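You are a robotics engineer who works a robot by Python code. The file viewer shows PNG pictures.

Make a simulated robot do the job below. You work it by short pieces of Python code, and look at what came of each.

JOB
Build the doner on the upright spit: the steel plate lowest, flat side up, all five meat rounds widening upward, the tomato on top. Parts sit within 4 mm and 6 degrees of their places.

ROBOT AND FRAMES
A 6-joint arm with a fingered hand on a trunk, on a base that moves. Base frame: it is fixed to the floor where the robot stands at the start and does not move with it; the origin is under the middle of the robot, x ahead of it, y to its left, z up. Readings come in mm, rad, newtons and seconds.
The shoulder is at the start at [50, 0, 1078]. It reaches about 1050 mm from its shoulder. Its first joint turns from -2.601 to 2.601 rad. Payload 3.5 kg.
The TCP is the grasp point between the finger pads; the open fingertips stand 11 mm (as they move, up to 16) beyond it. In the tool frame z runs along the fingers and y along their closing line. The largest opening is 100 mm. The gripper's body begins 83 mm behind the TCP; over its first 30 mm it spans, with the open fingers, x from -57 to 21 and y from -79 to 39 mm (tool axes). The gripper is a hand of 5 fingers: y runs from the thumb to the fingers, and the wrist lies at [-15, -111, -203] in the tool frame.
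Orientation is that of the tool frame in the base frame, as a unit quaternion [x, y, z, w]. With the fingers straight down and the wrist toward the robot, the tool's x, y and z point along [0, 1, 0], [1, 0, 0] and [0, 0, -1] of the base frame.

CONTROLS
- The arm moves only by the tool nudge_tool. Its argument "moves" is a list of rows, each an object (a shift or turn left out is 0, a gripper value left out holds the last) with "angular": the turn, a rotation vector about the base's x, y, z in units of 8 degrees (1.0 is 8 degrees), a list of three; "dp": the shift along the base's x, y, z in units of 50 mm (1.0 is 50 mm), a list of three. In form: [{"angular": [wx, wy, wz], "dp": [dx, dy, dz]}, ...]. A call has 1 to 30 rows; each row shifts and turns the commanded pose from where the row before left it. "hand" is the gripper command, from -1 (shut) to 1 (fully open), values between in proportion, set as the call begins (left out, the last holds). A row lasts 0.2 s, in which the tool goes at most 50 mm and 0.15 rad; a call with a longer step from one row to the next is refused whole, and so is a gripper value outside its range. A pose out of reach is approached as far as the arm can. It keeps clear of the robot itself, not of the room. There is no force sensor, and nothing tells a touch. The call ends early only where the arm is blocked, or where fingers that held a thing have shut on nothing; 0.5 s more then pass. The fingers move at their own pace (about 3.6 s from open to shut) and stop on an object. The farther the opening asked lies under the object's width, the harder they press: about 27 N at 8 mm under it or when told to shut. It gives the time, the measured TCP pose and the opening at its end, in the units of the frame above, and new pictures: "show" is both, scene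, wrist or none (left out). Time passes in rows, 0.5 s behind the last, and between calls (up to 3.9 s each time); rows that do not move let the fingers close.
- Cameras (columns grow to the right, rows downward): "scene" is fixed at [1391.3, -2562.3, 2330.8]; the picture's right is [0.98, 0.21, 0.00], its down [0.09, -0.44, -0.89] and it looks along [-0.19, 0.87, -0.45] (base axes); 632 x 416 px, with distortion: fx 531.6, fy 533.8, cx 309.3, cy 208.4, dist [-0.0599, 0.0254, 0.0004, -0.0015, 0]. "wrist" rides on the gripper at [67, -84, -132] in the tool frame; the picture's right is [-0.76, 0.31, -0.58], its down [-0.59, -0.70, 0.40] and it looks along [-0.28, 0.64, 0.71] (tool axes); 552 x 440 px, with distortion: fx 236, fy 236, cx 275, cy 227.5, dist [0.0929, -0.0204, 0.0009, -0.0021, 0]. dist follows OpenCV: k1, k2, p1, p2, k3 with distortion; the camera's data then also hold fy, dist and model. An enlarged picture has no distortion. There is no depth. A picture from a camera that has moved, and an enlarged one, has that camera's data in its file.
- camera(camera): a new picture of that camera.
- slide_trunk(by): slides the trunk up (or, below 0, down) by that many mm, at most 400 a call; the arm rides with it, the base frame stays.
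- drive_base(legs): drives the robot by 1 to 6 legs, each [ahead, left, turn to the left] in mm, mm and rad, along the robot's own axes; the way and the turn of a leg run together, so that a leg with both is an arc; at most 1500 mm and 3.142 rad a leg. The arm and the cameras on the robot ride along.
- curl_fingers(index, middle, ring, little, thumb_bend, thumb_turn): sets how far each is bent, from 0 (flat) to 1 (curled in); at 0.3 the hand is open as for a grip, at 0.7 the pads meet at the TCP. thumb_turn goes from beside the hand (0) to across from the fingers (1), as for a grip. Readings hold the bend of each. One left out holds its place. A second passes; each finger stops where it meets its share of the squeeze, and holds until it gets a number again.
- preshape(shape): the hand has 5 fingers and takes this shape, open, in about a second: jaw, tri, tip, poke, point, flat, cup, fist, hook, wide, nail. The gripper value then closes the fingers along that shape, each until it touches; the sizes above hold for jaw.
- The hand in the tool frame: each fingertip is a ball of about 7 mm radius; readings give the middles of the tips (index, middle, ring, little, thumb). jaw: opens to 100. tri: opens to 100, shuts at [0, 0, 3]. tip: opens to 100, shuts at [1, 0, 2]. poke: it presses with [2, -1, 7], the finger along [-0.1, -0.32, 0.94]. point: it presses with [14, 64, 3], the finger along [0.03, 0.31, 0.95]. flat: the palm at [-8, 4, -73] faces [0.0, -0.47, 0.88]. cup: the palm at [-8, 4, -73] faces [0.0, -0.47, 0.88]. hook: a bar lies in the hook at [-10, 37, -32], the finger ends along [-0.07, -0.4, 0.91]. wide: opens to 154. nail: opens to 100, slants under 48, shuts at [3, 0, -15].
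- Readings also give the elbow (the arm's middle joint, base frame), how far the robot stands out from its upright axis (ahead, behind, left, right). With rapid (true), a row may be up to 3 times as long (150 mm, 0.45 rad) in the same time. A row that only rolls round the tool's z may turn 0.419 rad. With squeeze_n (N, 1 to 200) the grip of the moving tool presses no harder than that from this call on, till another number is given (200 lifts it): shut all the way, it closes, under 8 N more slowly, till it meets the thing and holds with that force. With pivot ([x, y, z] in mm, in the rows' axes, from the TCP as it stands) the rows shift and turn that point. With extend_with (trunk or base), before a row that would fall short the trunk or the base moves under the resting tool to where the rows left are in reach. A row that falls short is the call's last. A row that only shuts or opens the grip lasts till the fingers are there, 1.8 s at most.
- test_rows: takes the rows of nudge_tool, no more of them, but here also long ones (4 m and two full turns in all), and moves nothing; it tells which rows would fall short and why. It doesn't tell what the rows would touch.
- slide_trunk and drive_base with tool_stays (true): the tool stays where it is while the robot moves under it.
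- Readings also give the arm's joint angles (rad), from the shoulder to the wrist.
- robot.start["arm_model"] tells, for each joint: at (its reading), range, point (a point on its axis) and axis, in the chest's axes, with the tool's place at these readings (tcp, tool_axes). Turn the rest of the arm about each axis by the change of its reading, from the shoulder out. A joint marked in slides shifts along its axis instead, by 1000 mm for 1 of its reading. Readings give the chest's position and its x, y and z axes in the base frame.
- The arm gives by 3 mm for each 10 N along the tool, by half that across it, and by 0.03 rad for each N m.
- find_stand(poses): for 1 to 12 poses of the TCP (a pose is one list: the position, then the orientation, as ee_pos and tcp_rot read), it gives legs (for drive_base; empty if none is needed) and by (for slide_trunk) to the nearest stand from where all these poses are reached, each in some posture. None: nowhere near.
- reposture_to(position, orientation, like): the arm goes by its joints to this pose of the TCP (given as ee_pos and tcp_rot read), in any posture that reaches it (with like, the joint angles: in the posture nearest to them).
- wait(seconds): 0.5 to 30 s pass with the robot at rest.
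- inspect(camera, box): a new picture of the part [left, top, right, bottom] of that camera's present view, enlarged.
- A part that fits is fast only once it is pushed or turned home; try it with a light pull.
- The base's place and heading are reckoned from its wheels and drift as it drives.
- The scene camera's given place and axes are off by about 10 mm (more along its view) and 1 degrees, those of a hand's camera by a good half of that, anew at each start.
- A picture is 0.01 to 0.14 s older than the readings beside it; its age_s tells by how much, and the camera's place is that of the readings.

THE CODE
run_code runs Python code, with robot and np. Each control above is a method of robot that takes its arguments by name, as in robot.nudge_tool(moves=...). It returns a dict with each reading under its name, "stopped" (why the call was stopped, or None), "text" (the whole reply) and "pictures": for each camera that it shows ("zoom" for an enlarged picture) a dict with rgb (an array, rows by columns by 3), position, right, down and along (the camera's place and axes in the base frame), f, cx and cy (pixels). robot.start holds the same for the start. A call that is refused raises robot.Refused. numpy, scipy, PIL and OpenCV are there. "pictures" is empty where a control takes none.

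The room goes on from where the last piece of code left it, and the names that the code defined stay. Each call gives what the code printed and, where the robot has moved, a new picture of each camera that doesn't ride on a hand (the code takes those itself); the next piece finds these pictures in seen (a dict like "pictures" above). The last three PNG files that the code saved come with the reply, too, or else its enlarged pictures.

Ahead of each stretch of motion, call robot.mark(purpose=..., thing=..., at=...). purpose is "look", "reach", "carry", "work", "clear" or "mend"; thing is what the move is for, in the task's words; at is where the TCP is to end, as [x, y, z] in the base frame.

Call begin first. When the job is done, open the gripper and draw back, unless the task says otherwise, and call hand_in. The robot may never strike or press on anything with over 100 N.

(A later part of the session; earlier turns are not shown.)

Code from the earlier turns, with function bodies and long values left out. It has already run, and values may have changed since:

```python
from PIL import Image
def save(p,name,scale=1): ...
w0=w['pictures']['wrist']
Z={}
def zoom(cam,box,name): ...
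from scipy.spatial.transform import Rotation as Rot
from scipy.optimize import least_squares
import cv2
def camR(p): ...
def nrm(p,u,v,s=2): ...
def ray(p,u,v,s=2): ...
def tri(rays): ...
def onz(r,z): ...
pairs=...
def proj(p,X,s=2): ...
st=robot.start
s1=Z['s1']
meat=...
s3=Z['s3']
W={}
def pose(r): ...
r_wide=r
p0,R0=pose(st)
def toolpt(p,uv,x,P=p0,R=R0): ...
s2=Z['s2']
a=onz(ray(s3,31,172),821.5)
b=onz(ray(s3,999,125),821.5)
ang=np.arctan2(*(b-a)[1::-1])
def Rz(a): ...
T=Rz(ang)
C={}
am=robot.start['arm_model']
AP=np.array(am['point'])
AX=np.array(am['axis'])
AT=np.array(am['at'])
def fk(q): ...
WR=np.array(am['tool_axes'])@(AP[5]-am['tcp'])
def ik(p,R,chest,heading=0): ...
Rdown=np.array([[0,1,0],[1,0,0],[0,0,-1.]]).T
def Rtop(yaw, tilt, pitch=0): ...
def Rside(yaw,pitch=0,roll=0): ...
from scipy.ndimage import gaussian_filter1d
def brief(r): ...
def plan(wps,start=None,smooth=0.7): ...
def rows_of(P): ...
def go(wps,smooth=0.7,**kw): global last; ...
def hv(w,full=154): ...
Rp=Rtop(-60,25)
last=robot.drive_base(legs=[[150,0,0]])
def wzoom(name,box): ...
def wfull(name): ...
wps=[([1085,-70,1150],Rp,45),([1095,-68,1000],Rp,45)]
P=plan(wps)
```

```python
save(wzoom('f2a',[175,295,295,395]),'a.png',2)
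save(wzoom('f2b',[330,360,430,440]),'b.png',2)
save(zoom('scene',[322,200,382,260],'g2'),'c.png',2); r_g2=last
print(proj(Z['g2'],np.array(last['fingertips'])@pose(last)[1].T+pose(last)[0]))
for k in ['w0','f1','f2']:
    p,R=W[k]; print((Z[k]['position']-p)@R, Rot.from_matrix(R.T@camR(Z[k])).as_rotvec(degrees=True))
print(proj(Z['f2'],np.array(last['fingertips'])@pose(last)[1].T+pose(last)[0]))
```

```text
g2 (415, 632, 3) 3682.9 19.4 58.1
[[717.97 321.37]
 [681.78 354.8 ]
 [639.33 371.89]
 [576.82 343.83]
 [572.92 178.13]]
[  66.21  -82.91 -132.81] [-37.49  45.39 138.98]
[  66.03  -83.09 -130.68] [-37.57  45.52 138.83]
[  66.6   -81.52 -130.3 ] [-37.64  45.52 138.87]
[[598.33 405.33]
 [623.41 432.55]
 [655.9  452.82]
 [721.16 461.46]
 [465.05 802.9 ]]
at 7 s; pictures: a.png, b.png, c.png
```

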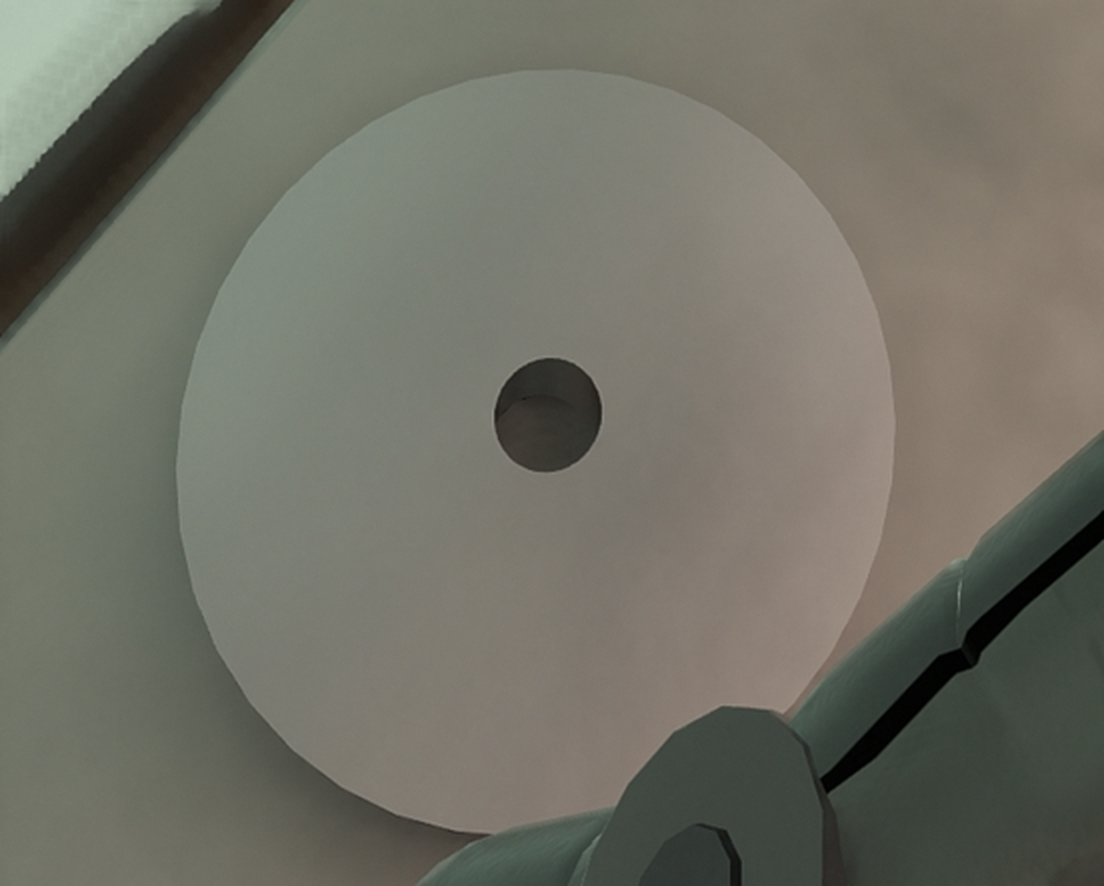

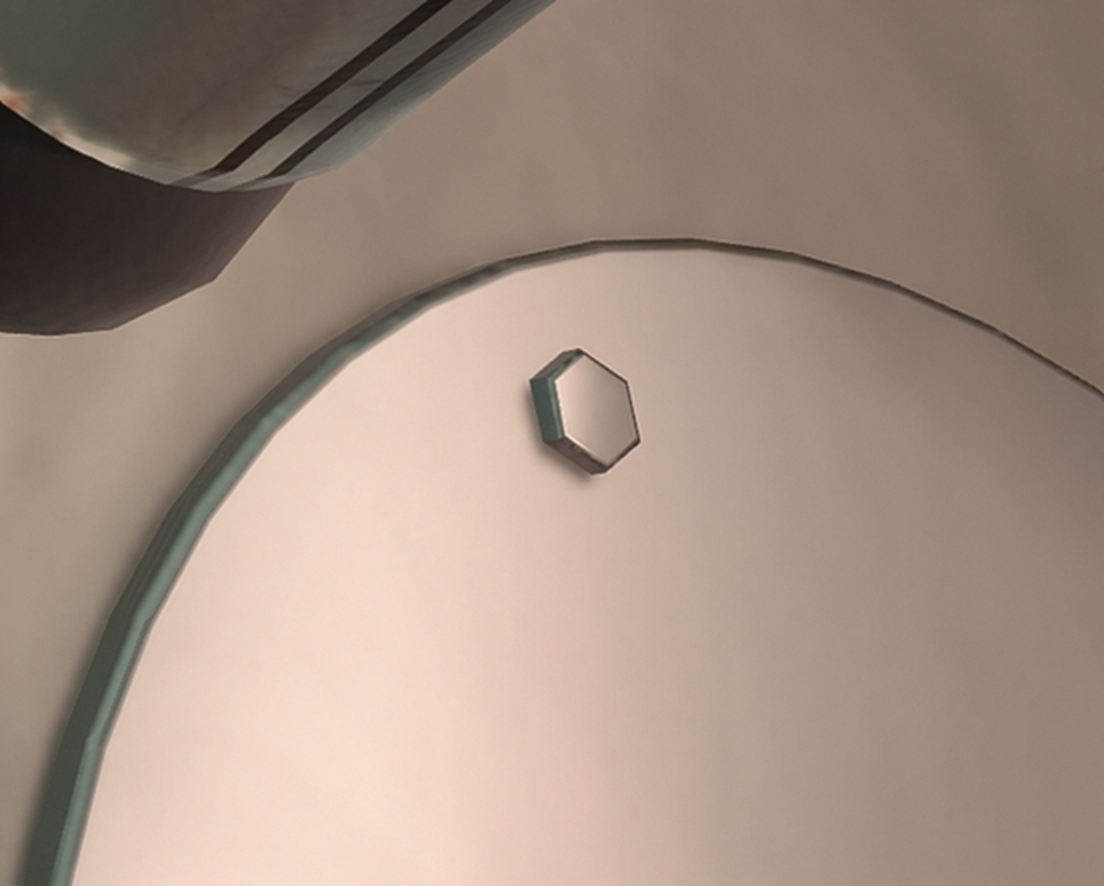

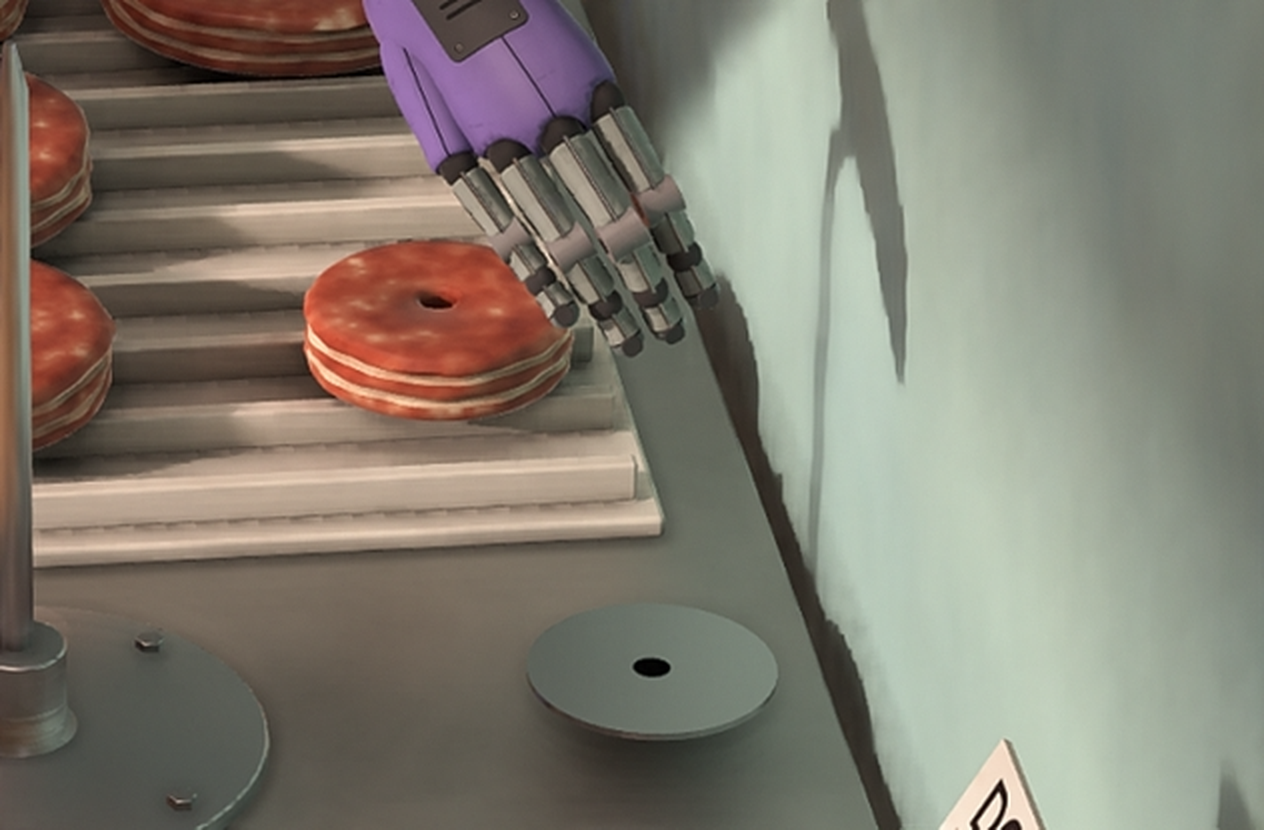

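```python
OBS=[]  # (picture, point name, u, v, sigma in displayed px)
def ob(pic,pt,u,v,s=2.): OBS.append((pic,pt,u,v,s))
for k,(a,b) in pairs.items():
    ob(a[0],k,*a[1:],3 if k in('board','tip') else 1.5); ob(b[0],k,*b[1:],3 if k=='board' else 1.5)
ob('s1','E',1046,663,3); ob('w3','E',70,424,4)
ob('s3','rib',999,125,3); ob('w3','rib',701,619,4); ob('f1a','rib',152,108,4); ob('f1a','board',252,168,4)
ob('f1a','plate',767.5,447.5,1.5); ob('f1a','tip',14,370,3); ob('f1b','b_near_right',690,294,1.5); ob('f1b','b_near_left',453,727,1.5); ob('f1b','collar',265,362,3); ob('f1b','b_far_right',120,121,4)
ob('f2a','plate',548,414,1.5); ob('f2b','b_far_right',593,409,2)
KN={}  # known points: name -> (stand, xyz)
def known(name,r,i,stand): KN[name]=(stand,np.array(r['fingertips'][i])@pose(r)[1].T+pose(r)[0])
known('k0',st,4,0); ob('h_jaw','k0',390,642,6)
known('k1',r_wide,4,0); ob('h_wide','k1',257,566,6)
for i,uv in enumerate([(701,293),(666,327),(624,341),(561,311)]):
    known('k2%d'%i,r_g2,i,1); ob('g2','k2%d'%i,*uv,6)
TIP=[('w0',st['fingertips'][0],578,432,3),('w0',st['fingertips'][1],605,459,3),('f2',r_g2['fingertips'][0],597,404,3),('f2',r_g2['fingertips'][1],624,431,3),('f2',r_g2['fingertips'][2],656,451,3)]
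STAND={k:(0 if k.startswith('w') else 1) for k in W}; stand=1
CM=np.array([66.6,-83.3,-131.6]); CR=Rot.from_rotvec([-37.57,45.48,138.89],degrees=True).as_matrix()
def RV(v): return Rot.from_rotvec(v).as_matrix()
def rawcam(k):
    p,R=W[k]; z=Z[k]
    Rc=Rot.from_matrix([camR(z),R@CR]).mean().as_matrix()
    return (z['position']+p+R@CM)/2,Rc
PT={}
def adjust(verbose=True):
    global CAL,PT
    for k in W: STAND.setdefault(k,stand)
    names=sorted({o[1] for o in OBS if o[1] not in KN})
    views=sorted({tuple(W[o[0]][0]) for o in OBS if o[0] in W})
    ns=stand+1
    D=[nrm(Z[o[0]],o[2],o[3]) for o in OBS]; RC={o[0]:(rawcam(o[0]) if o[0] in W else (Z[o[0]]['position'],camR(Z[o[0]]))) for o in OBS}
    DT=[nrm(Z[t[0]],t[2],t[3]) for t in TIP]
    X0=[PT[n] if n in PT else tri([ray(Z[o[0]],o[2],o[3]) for o in OBS if o[1]==n])[0] for n in names]
    x0=np.r_[np.zeros(12+3*ns+6*len(views)),np.ravel(X0)]
    def un(x):
        S=x[12:12+3*ns].reshape(-1,3); V=x[12+3*ns:12+3*ns+6*len(views)].reshape(-1,6); P=dict(zip(names,x[12+3*ns+6*len(views):].reshape(-1,3))); return S,V,P
    def f(x):
        S,V,P=un(x); res=[]; Rw=RV(x[3:6]/1000); Rs=RV(x[9:12]/1000); VR=RV(V[:,3:]/1000); SR=[Rz(s[2]/1000) for s in S]
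        for o,d in zip(OBS,D):
            c,R=RC[o[0]]
            if o[0] in W:
                i=views.index(tuple(W[o[0]][0])); s=STAND[o[0]]
                c=c+R@x[:3]+V[i,:3]; R=VR[i]@R@Rw; c=SR[s]@c+[S[s,0],S[s,1],0]; R=SR[s]@R
            else: c=c+R@x[6:9]; R=R@Rs
            if o[1] in KN: s,X=KN[o[1]]; X=SR[s]@X+[S[s,0],S[s,1],0]
            else: X=P[o[1]]
            e=(X-c)@R; res+=list((e[:2]/e[2]-d[:2]/d[2])*2*Z[o[0]]['f']/o[4])
        for t,d in zip(TIP,DT):
            e=(np.array(t[1])-CM-CR@x[:3])@(CR@Rw); res+=list((e[:2]/e[2]-d[:2]/d[2])*2*Z[t[0]]['f']/t[4])
        res+=list(x[:3]/3)+list(x[3:6]/7)+list(x[6:9]/[8,8,15])+list(x[9:12]/12)
        res+=list(S[-1]*100)+list(np.ravel(np.diff(S,axis=0)/[3,3,5]))+list(np.ravel(V/[.5,.5,.5,1.2,1.2,1.2]))
        B=np.array([P[k] for k in names if k.startswith('b_')])
        res+=list((B[:,2]-B[:,2].mean())/0.1)+list((P['tip']-P['collar'])[:2]/0.2)+list((B.mean(0)-P['collar'])[:2]/0.2)
        return np.array(res)
    s=least_squares(f,x0); x=s.x; S,V,PT=un(x); CAL=dict(x=x[:12],S=S,V=dict(zip(views,V)))
    sd=np.sqrt(np.diag(np.linalg.inv(s.jac.T@s.jac))); SP=un(sd)[2]
    if verbose:
        print('wrist',x[:6],'scene',x[6:12],'stands',S.ravel(),'cost',2*s.cost,len(s.fun)-len(x))
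        for n in names: print(n,PT[n],SP[n])
        for i,o in enumerate(OBS):
            if np.abs(s.fun[2*i:2*i+2]).max()>2: print('resid',o,s.fun[2*i:2*i+2])
def cam(k):
    z=dict(Z[k]); x=CAL['x']
    if k in W:
        c,R=rawcam(k); v=CAL['V'].get(tuple(W[k][0]),np.zeros(6)); si=STAND.get(k,stand); s=CAL['S'][si] if si<len(CAL['S']) else np.zeros(3)
        c=c+R@x[:3]+v[:3]; R=RV(v[3:]/1000)@R@RV(x[3:6]/1000); c=Rz(s[2]/1000)@c+[s[0],s[1],0]; R=Rz(s[2]/1000)@R
    else: R=camR(z); c=z['position']+R@x[6:9]; R=R@RV(x[9:12]/1000)
    z.update(position=c,right=R[:,0],down=R[:,1],along=R[:,2]); return z
adjust()
zp=PT['plate'][2]
def circ(P):
    P=np.array(P)[:,:2]; s=least_squares(lambda x:np.linalg.norm(P-x[:2],axis=1)-x[2],[*P.mean(0),50]); return s.x,np.abs(s.fun).max()
print(circ([onz(ray(cam('f2a'),*uv),zp) for uv in [(555,69),(177,470),(895,420),(397,816),(292,749),(800,178),(300,178)]]))
print(circ([onz(ray(cam('f2a'),*uv),zp) for uv in [(551,358),(494,418),(602,411),(545,472)]]))
print(circ([onz(ray(cam('s6'),*uv),zp) for uv in [(374,392),(919,400),(640,254),(650,538)]]))
print('board bot',tri([ray(cam('s3'),1028,202),ray(cam('w3'),778,708),ray(cam('f1a'),251,186)]))
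```

```text
wrist [ -5.73  -2.67  11.25 -39.01  30.53  78.03] scene [-64.25  -2.35  69.61  -5.09  30.06  54.92] stands [ -4.22 -64.17  90.33   0.    -0.     0.  ] cost 29000.221288042914 60
E [1000.36  151.36  829.45] [1.36 1.96 1.97]
b_far_left [ 801.42 -109.51  812.07] [1.05 1.36 1.1 ]
b_far_right [ 927.61 -114.56  812.92] [0.91 1.13 1.09]
b_near_left [ 830.12 -216.06  812.06] [0.92 1.14 1.1 ]
b_near_right [ 939.66 -187.11  811.92] [0.83 1.06 1.1 ]
board [1106.15   59.81  788.17] [1.34 1.7  2.02]
collar [ 873.21 -153.48  844.94] [0.87 1.12 1.15]
plate [1116.97  -60.18  783.08] [0.79 1.05 1.39]
rib [1093.06   73.83  804.79] [1.34 1.67 1.96]
tip [ 872.34 -151.75 1099.28] [0.87 1.11 0.79]
resid ('s1', 'tip', 490, 328, 3) [-12.09  -0.98]
resid ('s3', 'plate', 1017.5, 344.5, 1.5) [13.07 13.3 ]
resid ('w2', 'plate', 639, 563, 1.5) [-37.73   7.68]
resid ('s3', 'b_far_left', 166, 331, 1.5) [-5.68 -6.62]
resid ('w1', 'b_far_left', 254, 681, 1.5) [-4.67 -7.91]
resid ('s3', 'b_far_right', 480, 314, 1.5) [12.73 20.49]
resid ('w1', 'b_far_right', 396, 477, 1.5) [73.49 12.87]
resid ('s3', 'b_near_right', 514, 483, 1.5) [ -6.95 -17.66]
resid ('s3', 'b_near_left', 189, 500, 1.5) [ -4.03 -11.34]
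resid ('w1', 'b_near_left', 574, 783, 1.5) [-11.58  -2.16]
resid ('s3', 'collar', 337.5, 320, 1.5) [-5.4  -2.19]
resid ('w1', 'collar', 488, 587, 1.5) [8.44 0.13]
resid ('w1', 'board', 428, 114, 3) [6.7  0.69]
resid ('s1', 'E', 1046, 663, 3) [-1.91  3.19]
resid ('w3', 'E', 70, 424, 4) [ 0.8  -3.22]
resid ('w3', 'rib', 701, 619, 4) [ 7.51 -0.2 ]
resid ('f1a', 'rib', 152, 108, 4) [-7.38  1.5 ]
resid ('f1a', 'board', 252, 168, 4) [-5.02  1.48]
resid ('f1a', 'plate', 767.5, 447.5, 1.5) [-48.44  -2.14]
resid ('f1a', 'tip', 14, 370, 3) [10.72  3.41]
resid ('f1b', 'b_near_right', 690, 294, 1.5) [ 0.25 -2.39]
resid ('f1b', 'b_near_left', 453, 727, 1.5) [ 3.11 -1.03]
resid ('f1b', 'collar', 265, 362, 3) [15.    3.87]
resid ('f1b', 'b_far_right', 120, 121, 4) [57.01  9.7 ]
resid ('f2a', 'plate', 548, 414, 1.5) [  4.8  -50.86]
resid ('f2b', 'b_far_right', 593, 409, 2) [-5.81 47.76]
resid ('h_jaw', 'k0', 390, 642, 6) [ 5.51 10.21]
resid ('h_wide', 'k1', 257, 566, 6) [ 4.64 11.56]
resid ('g2', 'k20', 701, 293, 6) [-0.79 -6.66]
resid ('g2', 'k21', 666, 327, 6) [-0.78 -6.3 ]
resid ('g2', 'k22', 624, 341, 6) [-0.8  -5.32]
resid ('g2', 'k23', 561, 311, 6) [-1.07 -4.5 ]
(array([1110.09,  -51.37,   53.46]), np.float64(0.2649453413975067))
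(array([1109.98,  -51.69,    8.06]), np.float64(0.0387254475657528))
(array([1108.99,  -47.77,   48.89]), np.float64(0.07887327734211169))
board bot (array([1104.73,   62.47,  779.34]), [1.41, 5.81, 6.87])
at 7 s; pictures: none, as the robot has not moved
```

```python
OBS=[o for o in OBS if o[0]!='f2b']; ob('f2b','b_near_right',593,409,2); PT={}
adjust()
zp=PT['plate'][2]
print(circ([onz(ray(cam('f2a'),*uv),zp) for uv in [(555,69),(177,470),(895,420),(397,816),(292,749),(800,178),(300,178)]]))
print(circ([onz(ray(cam('f2a'),*uv),zp) for uv in [(551,358),(494,418),(602,411),(545,472)]]))
print(circ([onz(ray(cam('s6'),*uv),zp) for uv in [(374,392),(919,400),(640,254),(650,538)]]))
print('board bot',tri([ray(cam('s3'),1028,202),ray(cam('w3'),778,708),ray(cam('f1a'),251,186)]))
o,d=ray(cam('f2a'),540,395); a=onz(ray(cam('f2a'),548,358),zp); t=((a-o)[:2]@d[:2])/(d[:2]@d[:2]); print('hole bottom',o+t*d)
```

```text
wrist [ 1.65  0.97  6.55  6.74 -4.38  4.85] scene [  1.78   0.21 -13.05  -3.06   1.19   8.34] stands [-2.5  -0.31  0.04 -0.    0.   -0.  ] cost 17.929691010371677 60
E [986.85 159.6  839.76] [1.36 1.98 1.91]
b_far_left [792.15 -96.16 793.68] [1.09 1.39 1.13]
b_far_right [905.89 -61.78 793.69] [0.97 1.31 1.13]
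b_near_left [ 827.04 -210.27  793.69] [0.97 1.15 1.13]
b_near_right [ 940.78 -175.36  793.69] [0.87 1.05 1.12]
board [1096.52   78.3   790.81] [1.35 1.77 2.04]
collar [ 866.47 -135.82  830.53] [0.9  1.16 1.19]
plate [1110.07  -62.74  804.95] [0.78 1.07 1.36]
rib [1082.09   89.31  810.34] [1.35 1.73 1.95]
tip [ 866.47 -135.85 1095.85] [0.9  1.15 0.81]
(array([1109.99,  -62.66,   49.96]), np.float64(0.13678793282192458))
(array([1110.03,  -62.72,    7.53]), np.float64(0.019539988293456823))
(array([1110.21,  -63.38,   49.95]), np.float64(0.08086173053710866))
board bot (array([1095.76,   78.17,  783.78]), [0.27, 0.4, 0.33])
hole bottom [1116.01  -67.22  785.11]
at 7 s; pictures: none, as the robot has not moved
```

```python
def shat(R):
    y=R[:,1].copy(); y[2]=0; y/=np.linalg.norm(y); return np.cross([0,0,1],y),y
sh,yh=shat(Rp)
gp=PT['plate']+3*sh+0.7*yh
robot.mark(purpose='reach',thing='steel plate',at=[gp[0],gp[1],801])
r=go([([gp[0],gp[1],835],Rp,40)],hand=hv(112))
def around(X,half):
    p,R=pose(last); z=dict(w0); Rc=R@CR@RV(CAL['x'][3:6]/1000); z.update(position=p+R@(CM+CR@CAL['x'][:3]),right=Rc[:,0],down=Rc[:,1],along=Rc[:,2])
    u,v=proj(z,X,1)[0]; hw,hh=half,half*0.8
    u=np.clip(u,hw,552-hw); v=np.clip(v,hh,440-hh); return [u-hw,v-hh,u+hw,v+hh]
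sc0=robot.start['pictures']['scene']; Z['sc0']=sc0
def szoom(name,X,half):
    u,v=proj(cam('sc0'),np.array(X,float),1)[0]
    z=robot.inspect(camera='scene',box=[int(round(b)) for b in [u-half,v-half*.66,u+half,v+half*.66]])['pictures']['zoom']; Z[name]=z; return z
def tipsw(r=None):
    r=r or last; p,R=pose(r); return np.array(r['fingertips'])@R.T+p
def show(k,name,pts=None,balls=None,lines=None):
    im=np.array(Image.fromarray(Z[k]['rgb']).resize((Z[k]['rgb'].shape[1]*2,Z[k]['rgb'].shape[0]*2),Image.LANCZOS)); c=cam(k)
    if pts is not None:
        for u,v in proj(c,np.array(pts,float)): cv2.drawMarker(im,(int(round(u)),int(round(v))),(0,255,0),cv2.MARKER_CROSS,12,1)
    if balls is not None:
        for X,(u,v) in zip(balls,proj(c,balls)): cv2.circle(im,(int(round(u)),int(round(v))),int(round(14*c['f']/((X-c['position'])@c['along']))),(0,255,255),1)
    for L in lines or []: cv2.polylines(im,[np.round(proj(c,np.array(L,float))*16).astype(np.int32)],False,(0,255,0),1,cv2.LINE_AA,4)
    Image.fromarray(im).save(name)
wzoom('f3a',around(PT['plate'],130)); show('f3a','a.png',[PT['plate']],tipsw()); print(proj(cam('f3a'),PT['plate']))
szoom('g3',PT['plate']+[0,0,25],21); show('g3','b.png',[PT['plate']],tipsw()); r_g3=last; print(proj(cam('g3'),tipsw()))
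```

```text
7 rows
t 8.8 stopped None pos [1110.9, -62.6, 835.4] rot [0.942, 0.255, 0.208, -0.057] w 111.1 
 bend [0.27, 0.26, 0.27, 0.24, 0.04, 1.0] tips [[5.7, 62.3, -3.1], [-11.1, 62.2, 1.1], [-27.0, 63.0, -4.0], [-43.9, 59.4, -25.1], [-0.5, -64.0, -0.6]] 
 q [0.023, 1.489, 0.0, 0.295, -0.463, -0.852, 1.36] chest [148.3, 1.1, 1076.8]
[[550.55 453.98]]
[[781.41 525.57]
 [710.06 589.86]
 [626.34 617.8 ]
 [495.71 573.91]
 [489.66 218.65]]
at 9 s; pictures: scene, a.png, b.png
```

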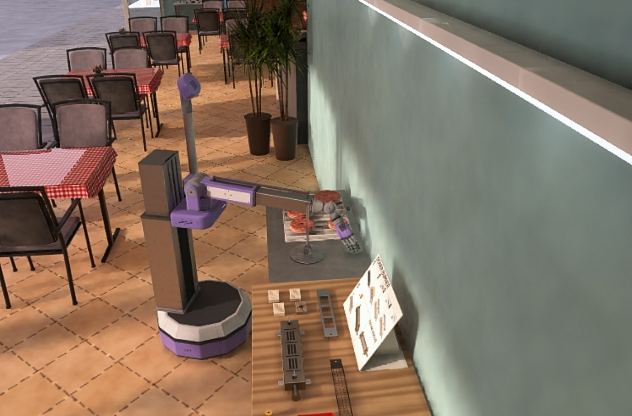

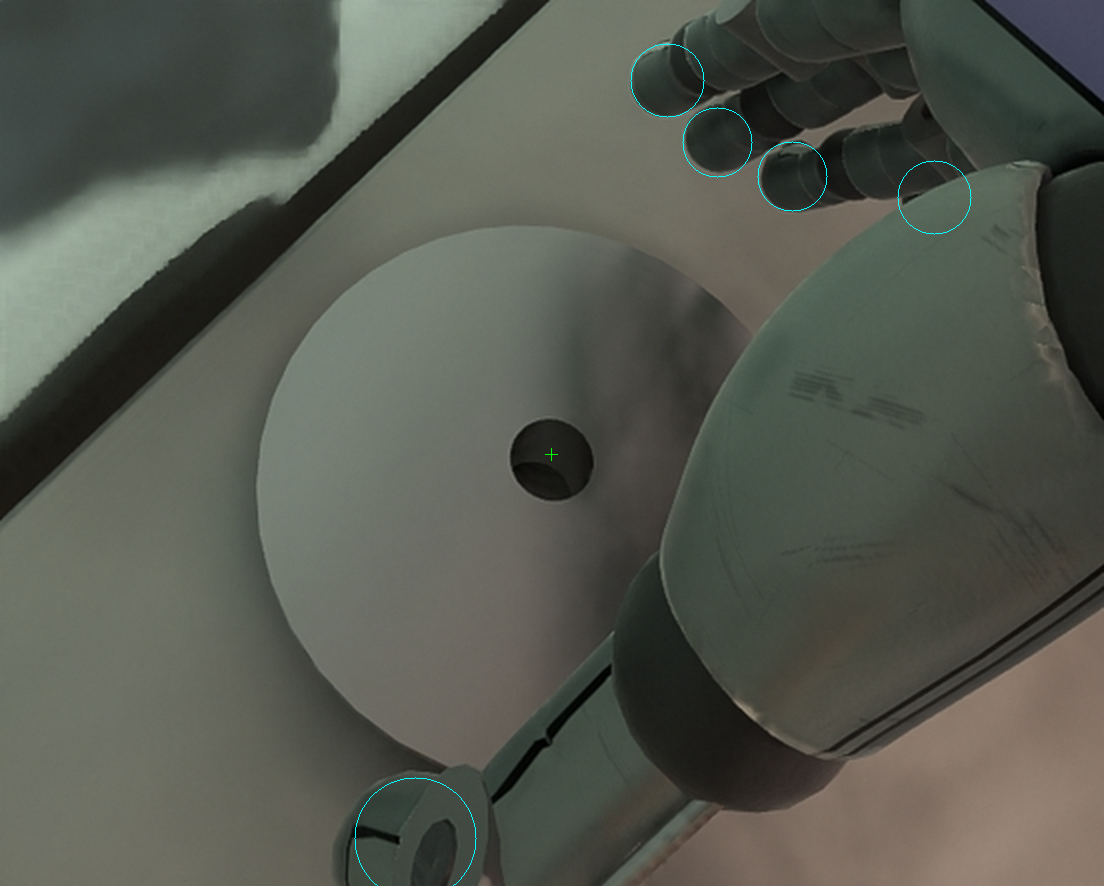

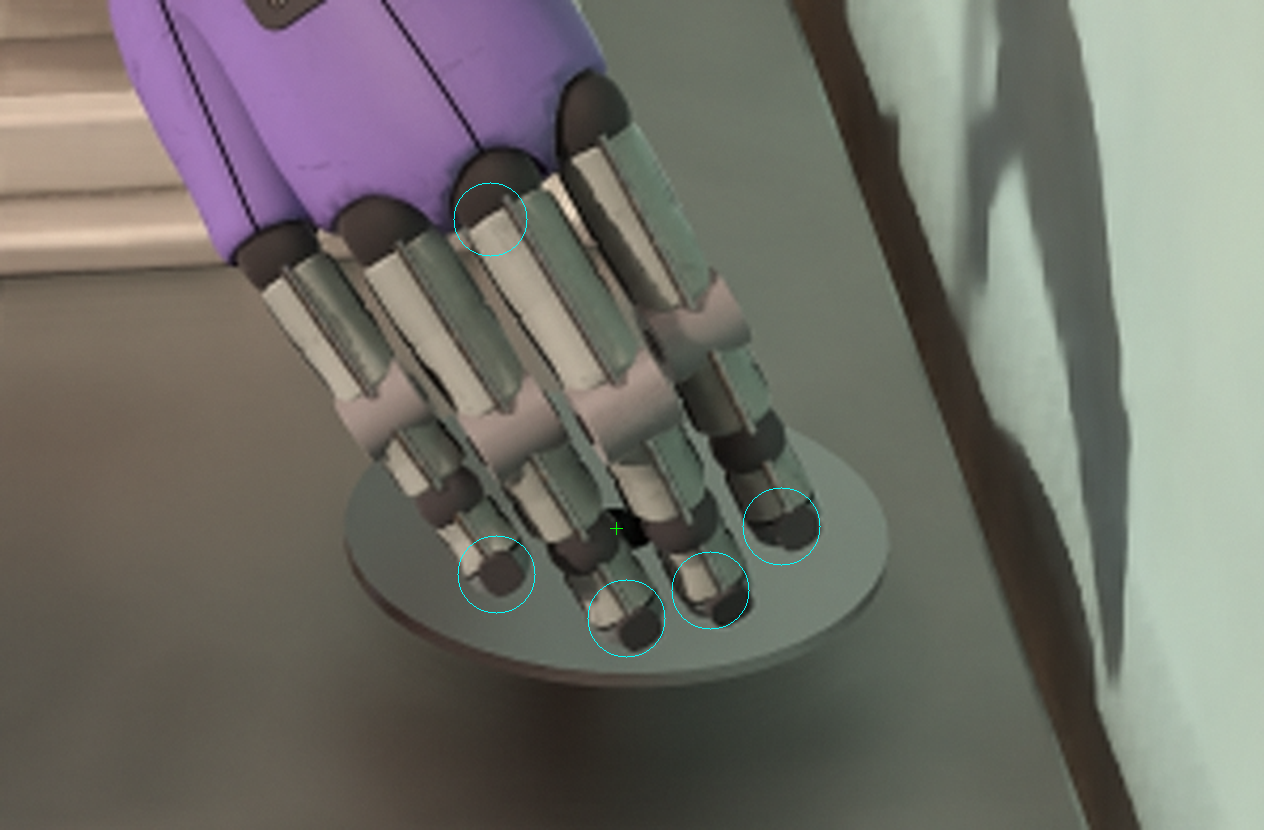

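```python
ob('f3a','plate',552.5,459.5,1.5)
for i,uv in enumerate([(668,80),(718,142),(793,177)]): TIP.append(('f3a',r_g3['fingertips'][i],*uv,3))
for i,uv in enumerate([(781,520),(711,586),(627,615),(497,568)]):
    known('k3%d'%i,r_g3,i,1); ob('g3','k3%d'%i,*uv,8)
adjust()
print(circ([onz(ray(cam('f3a'),*uv),PT['plate'][2]) for uv in [(522,225),(257,490),(316,665),(400,740),(322,315),(700,288),(745,330)]]))
gp=PT['plate']+2.5*sh+0.7*yh; gp[2]=PT['plate'][2]-3.5
r=go([(gp,Rp,20)],hand=hv(108))
print(gp,tipsw())
wzoom('f4a',around(PT['plate'],140)); show('f4a','a.png',[PT['plate']],tipsw())
szoom('g4',PT['plate']+[0,0,5],21); show('g4','b.png',[PT['plate']],tipsw())
```

```text
wrist [ 1.54  0.82  6.85  6.16 -4.6   4.05] scene [  2.34  -0.79 -13.89  -3.55   0.95   8.93] stands [-2.52 -0.41  0.04 -0.    0.   -0.  ] cost 19.81469295015841 76
E [986.64 159.6  838.95] [1.17 1.71 1.58]
b_far_left [791.9  -96.34 793.19] [0.88 1.13 0.73]
b_far_right [905.63 -61.96 793.19] [0.74 1.02 0.73]
b_near_left [ 826.8  -210.45  793.2 ] [0.76 0.9  0.73]
b_near_right [ 940.5  -175.54  793.2 ] [0.66 0.77 0.72]
board [1096.3    78.3   789.93] [1.16 1.55 1.67]
collar [ 866.23 -136.    830.05] [0.69 0.89 0.87]
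plate [1109.87  -62.78  804.14] [0.5  0.74 0.8 ]
rib [1081.87   89.31  809.47] [1.15 1.49 1.58]
tip [ 866.25 -136.02 1095.58] [0.7  0.88 0.62]
(array([1110.38,  -62.51,   49.77]), np.float64(0.31452780427682114))
5 rows
t 10.2 stopped None pos [1113.2, -62.1, 800.7] rot [0.943, 0.251, 0.211, -0.056] w 107.9 
 bend [0.29, 0.28, 0.28, 0.26, 0.15, 0.98] tips [[5.8, 59.2, -2.6], [-10.7, 60.7, 1.6], [-27.7, 61.2, -2.7], [-43.3, 58.2, -24.0], [0.1, -60.9, 0.6]] 
 q [0.021, 1.443, 0.0, 0.298, -0.49, -0.808, 1.407] chest [148.3, 1.0, 1076.8]
[1112.38  -62.14  800.64] [[1146.22 -111.41  805.54]
 [1135.56 -119.24  794.71]
 [1120.88 -128.23  791.36]
 [1099.26 -137.15  803.98]
 [1083.23   -9.08  800.18]]
at 10 s; pictures: scene, a.png, b.png
```

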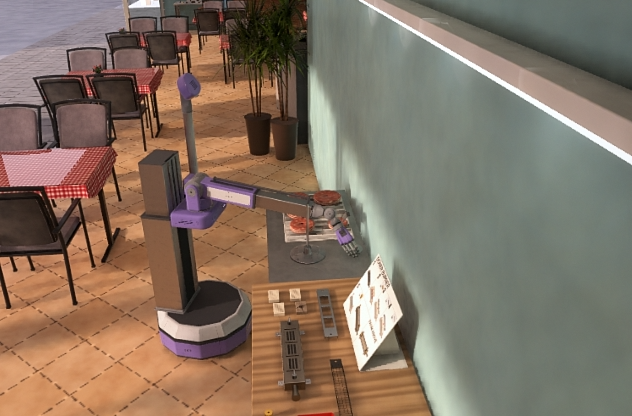

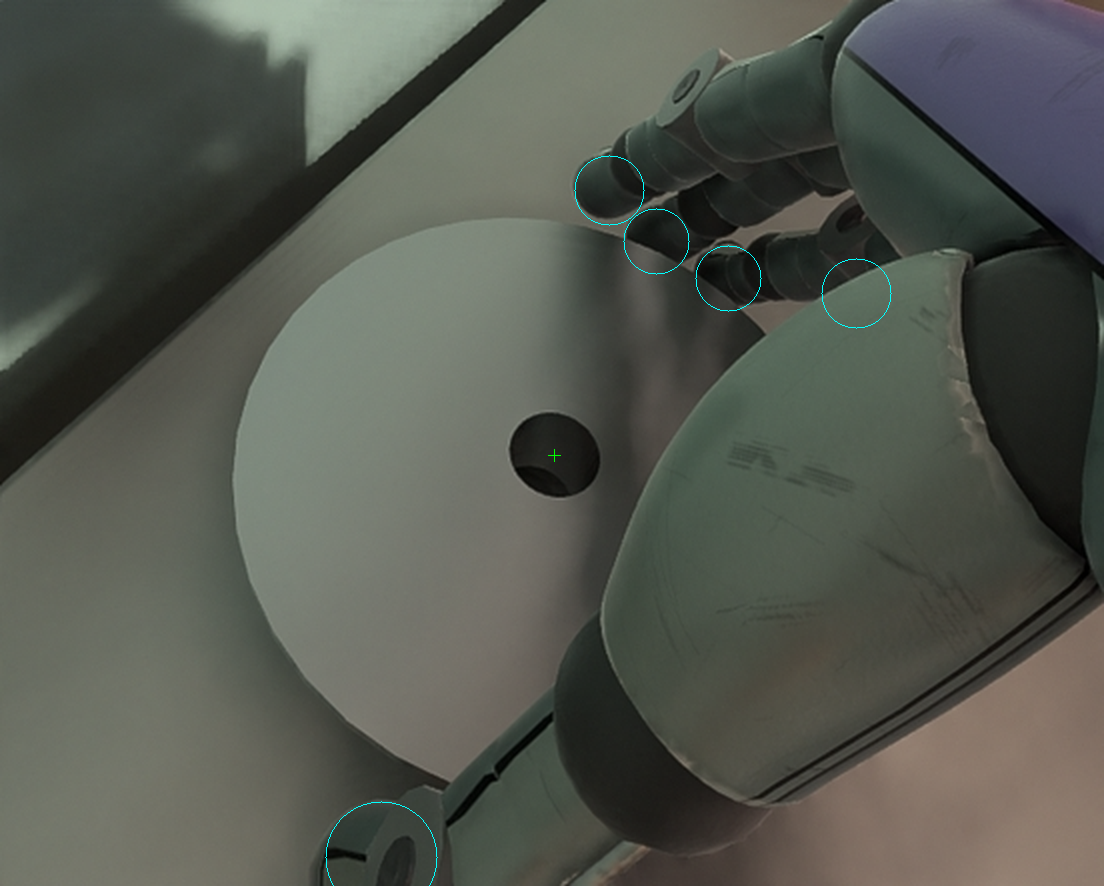

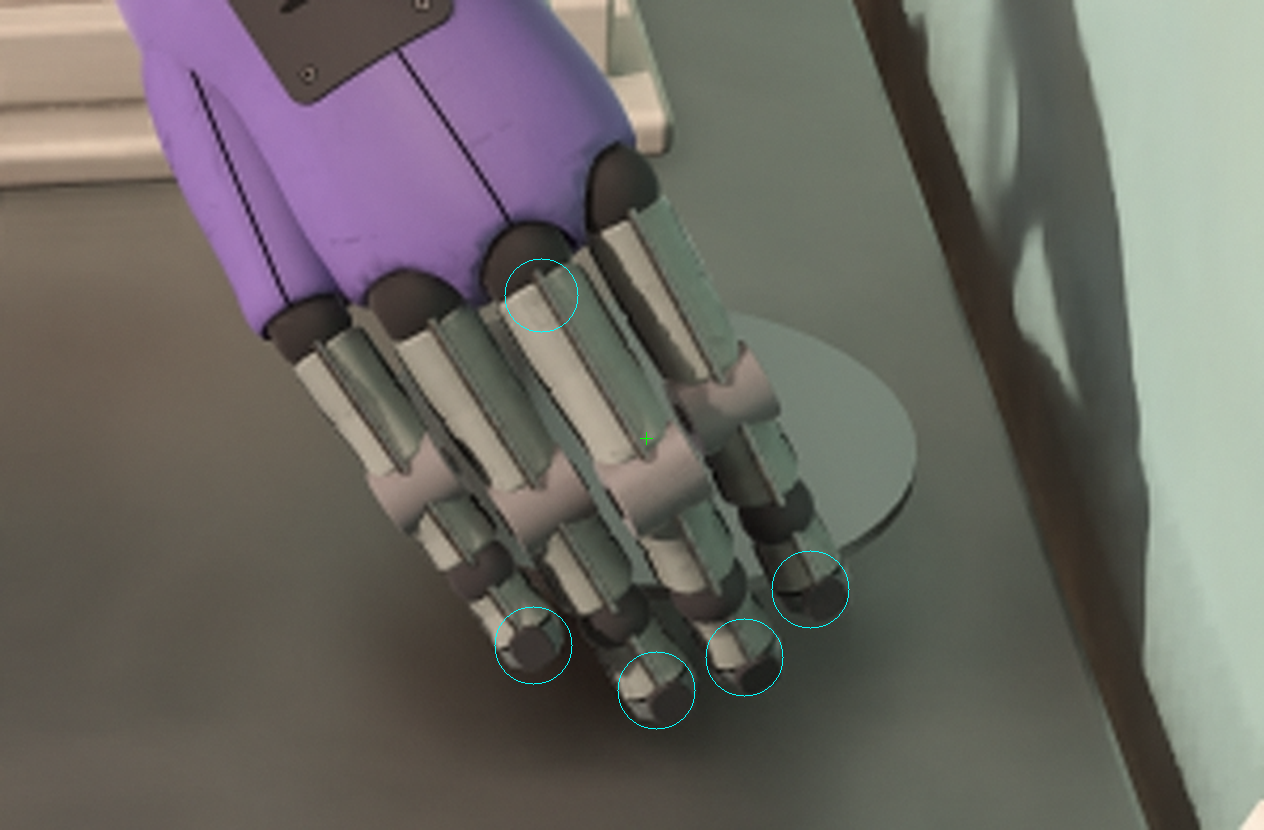

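```python
ob('f4a','plate',555,454.5,1.5)
last=robot.curl_fingers(index=0.42,middle=0.42,thumb_bend=0.42); brief(last); print(tipsw()); r_grip=last
wzoom('f5a',around(PT['plate'],140)); show('f5a','a.png',[PT['plate']],tipsw())
szoom('g5',PT['plate']+[0,0,5],21); show('g5','b.png',[PT['plate']],tipsw())
```

```text
t 11.2 stopped None pos [1113.3, -62.5, 800.3] rot [0.943, 0.252, 0.212, -0.054] w 90.2 
 bend [0.35, 0.37, 0.28, 0.26, 0.35, 0.97] tips [[7.1, 49.7, 2.0], [-11.7, 49.7, 3.2], [-27.7, 61.2, -2.7], [-43.3, 58.2, -24.0], [1.9, -54.4, 2.3]] 
 q [0.021, 1.443, 0.0, 0.298, -0.492, -0.808, 1.408] chest [148.4, 1.0, 1076.8]
[[1144.35 -101.97  801.77]
 [1130.07 -110.22  792.66]
 [1121.07 -128.66  791.23]
 [1099.42 -137.55  803.82]
 [1088.56  -13.98  798.76]]
at 11 s; pictures: scene, a.png, b.png
```

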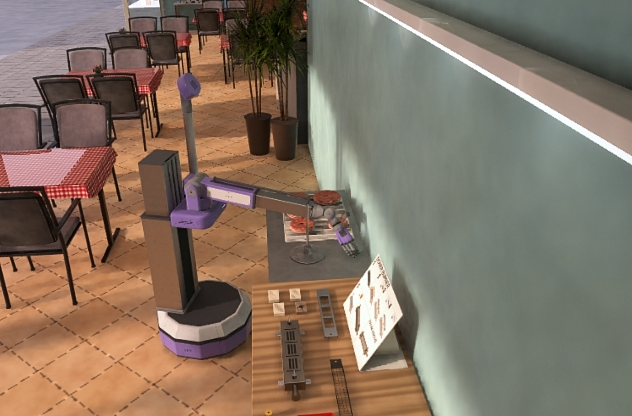

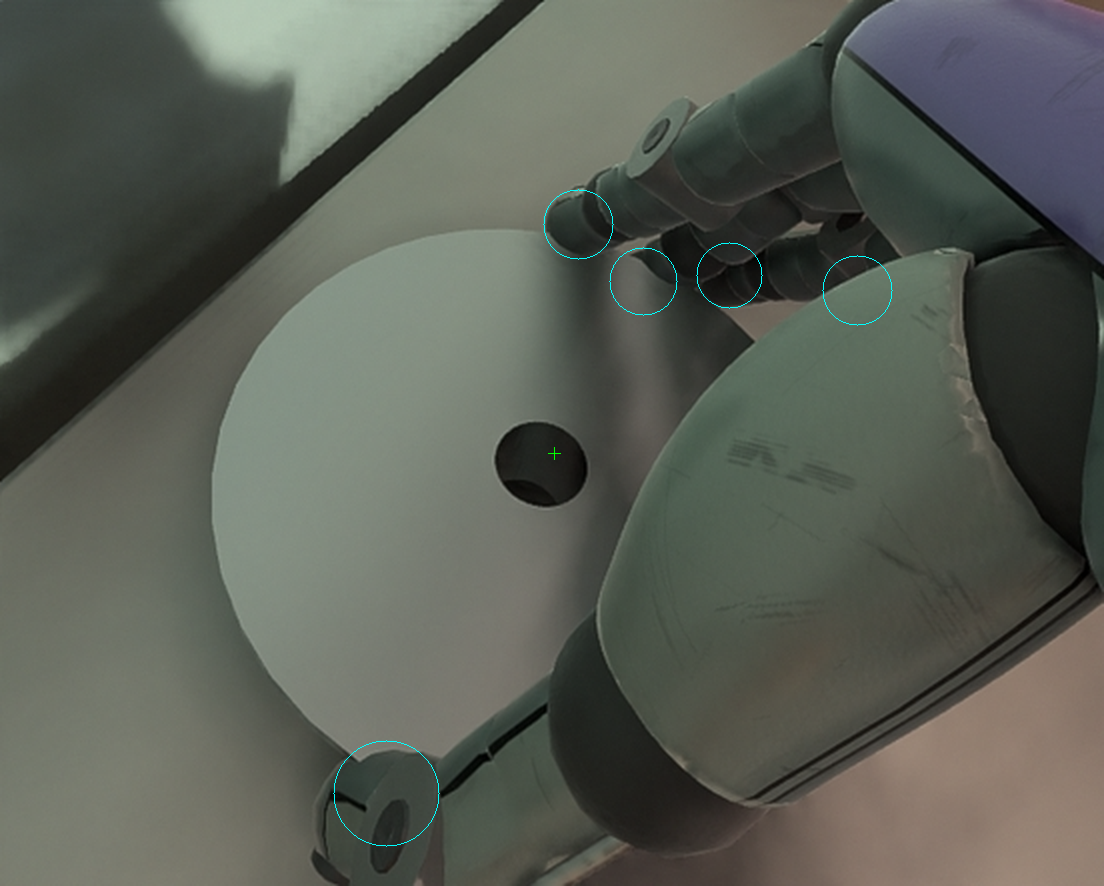

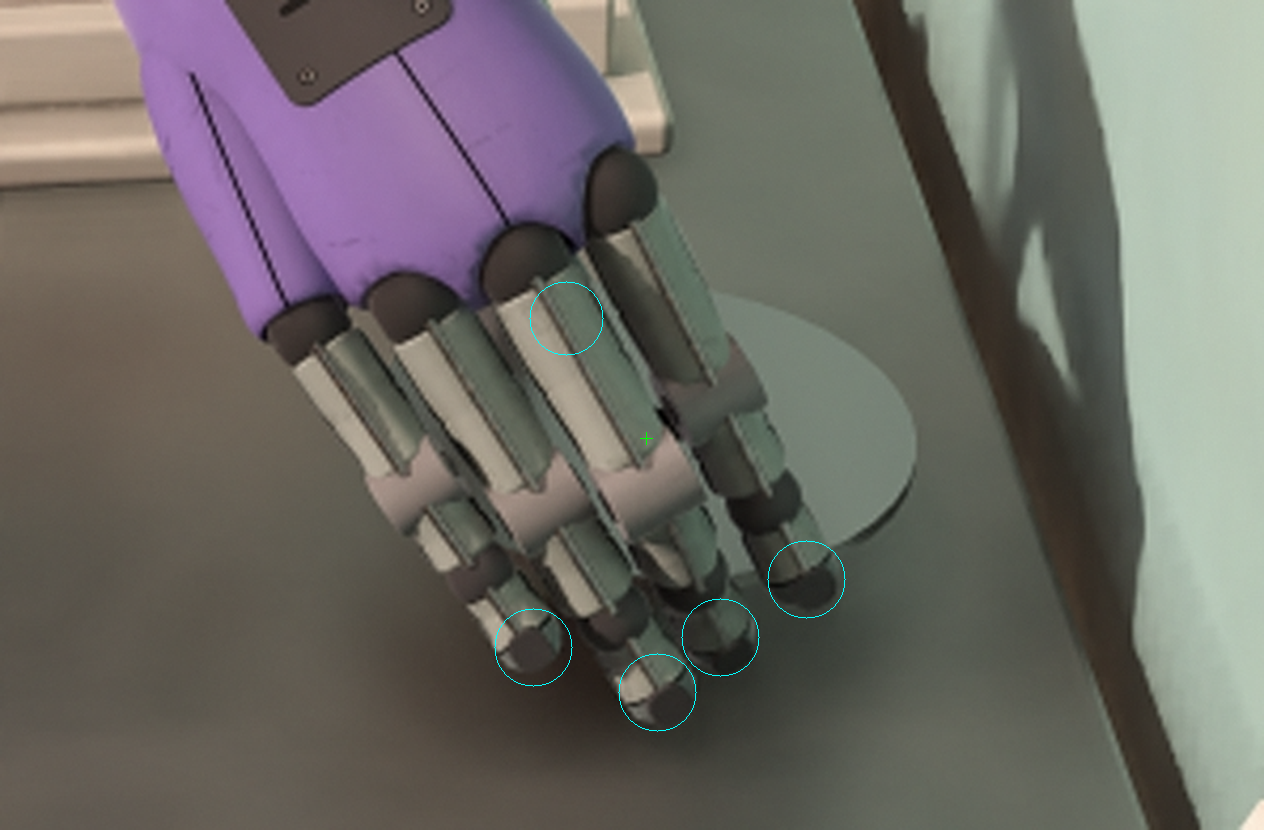

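```python
adjust(False)
tip=PT['tip']; print(tip)
tgt=tip+2*sh+3*yh; tgt[2]=1132
robot.mark(purpose='carry',thing='steel plate',at=[tgt[0],tgt[1],848])
p,R=pose(last)
r=go([(p+[0,0,25],Rp,15),([1060,-75,1090],Rp,45),([1000,-95,1145],Rp,45),(tgt,Rp,35)])
p,R=pose(last)
wzoom('f6a',around(p+[0,0,4],140)); show('f6a','a.png',[tip],tipsw())
szoom('g6',tip+[0,0,30],21); show('g6','b.png',[tip],tipsw())
```

```text
[ 866.29 -136.08 1095.58]
17 rows
t 15.0 stopped None pos [868.9, -135.8, 1133.3] rot [0.944, 0.251, 0.208, -0.056] w 57.9 
 bend [0.45, 0.52, 0.28, 0.26, 0.43, 1.0] tips [[5.8, 37.1, 5.0], [-10.7, 29.8, 3.5], [-27.7, 61.2, -2.7], [-43.3, 58.2, -24.0], [-1.3, -35.1, -0.1]] 
 q [0.168, 1.981, 0.0, 0.106, -0.267, -1.267, 1.016] chest [146.9, -0.8, 1078.0]
at 15 s; pictures: scene, a.png, b.png
```

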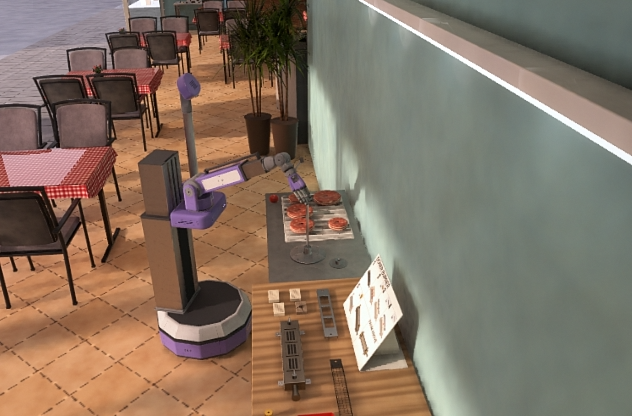

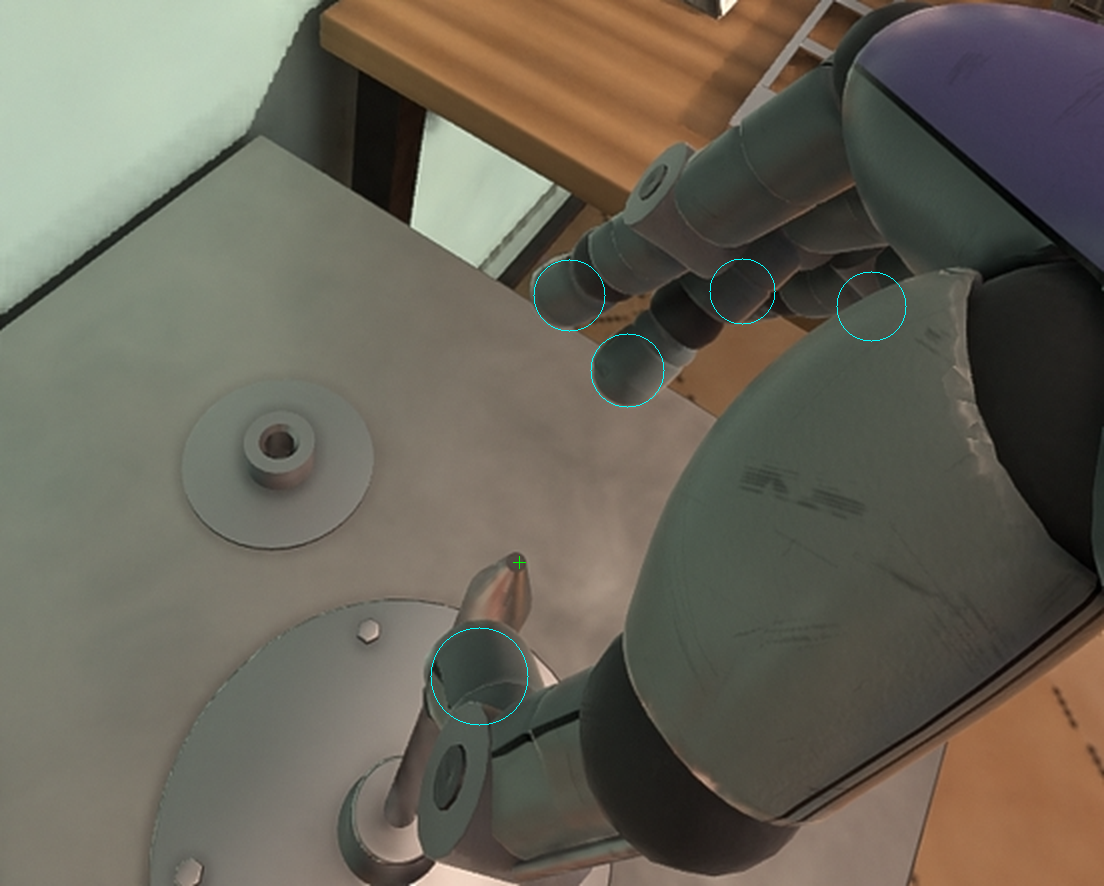

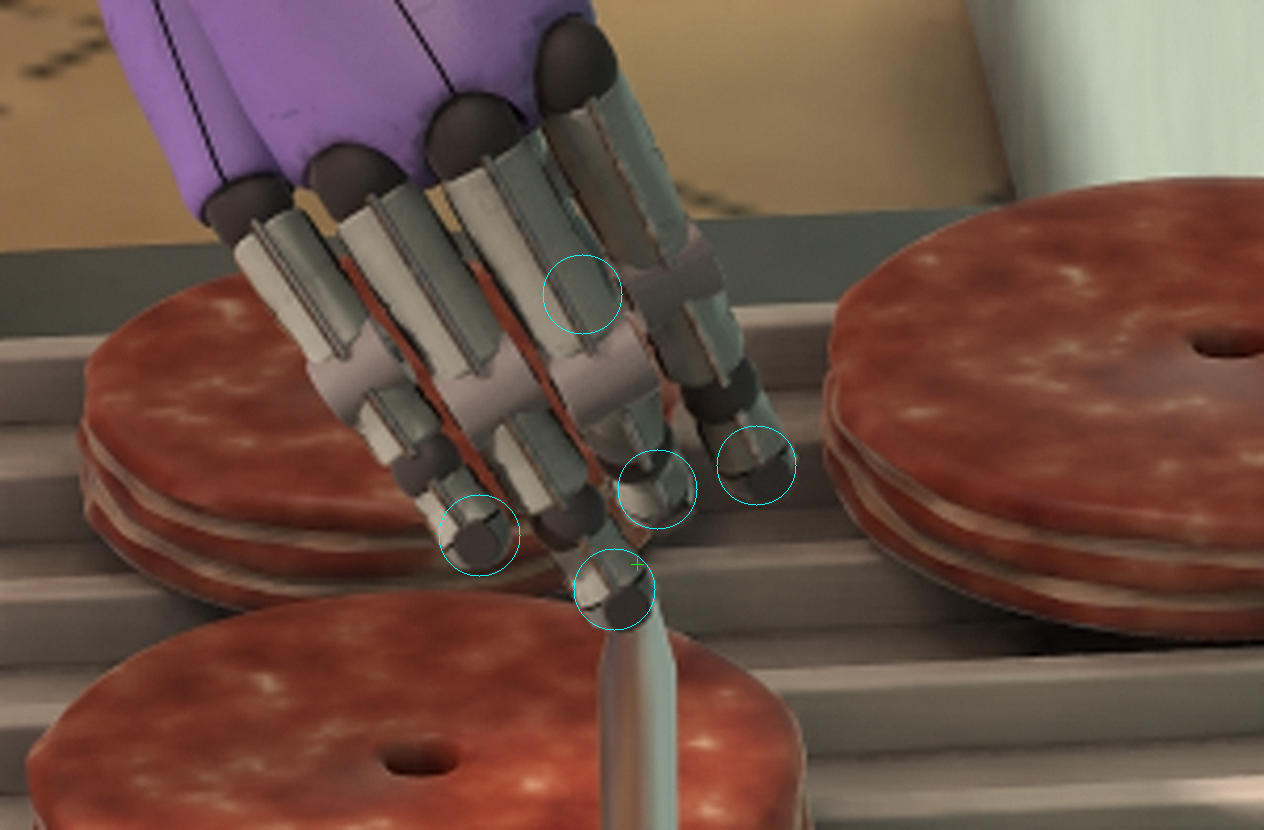

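```python
pl=onz(ray(cam('f6a'),279,441),804); print(pl)
save(wzoom('f6b',around(pl,32)),'a.png',2)
save(szoom('g7',pl,21),'b.png',2)
save(szoom('g8',[760,-100,1230],45),'c.png',2)
```

```text
[1047.5  -192.08  804.  ]
at 15 s; pictures: a.png, b.png, c.png
```

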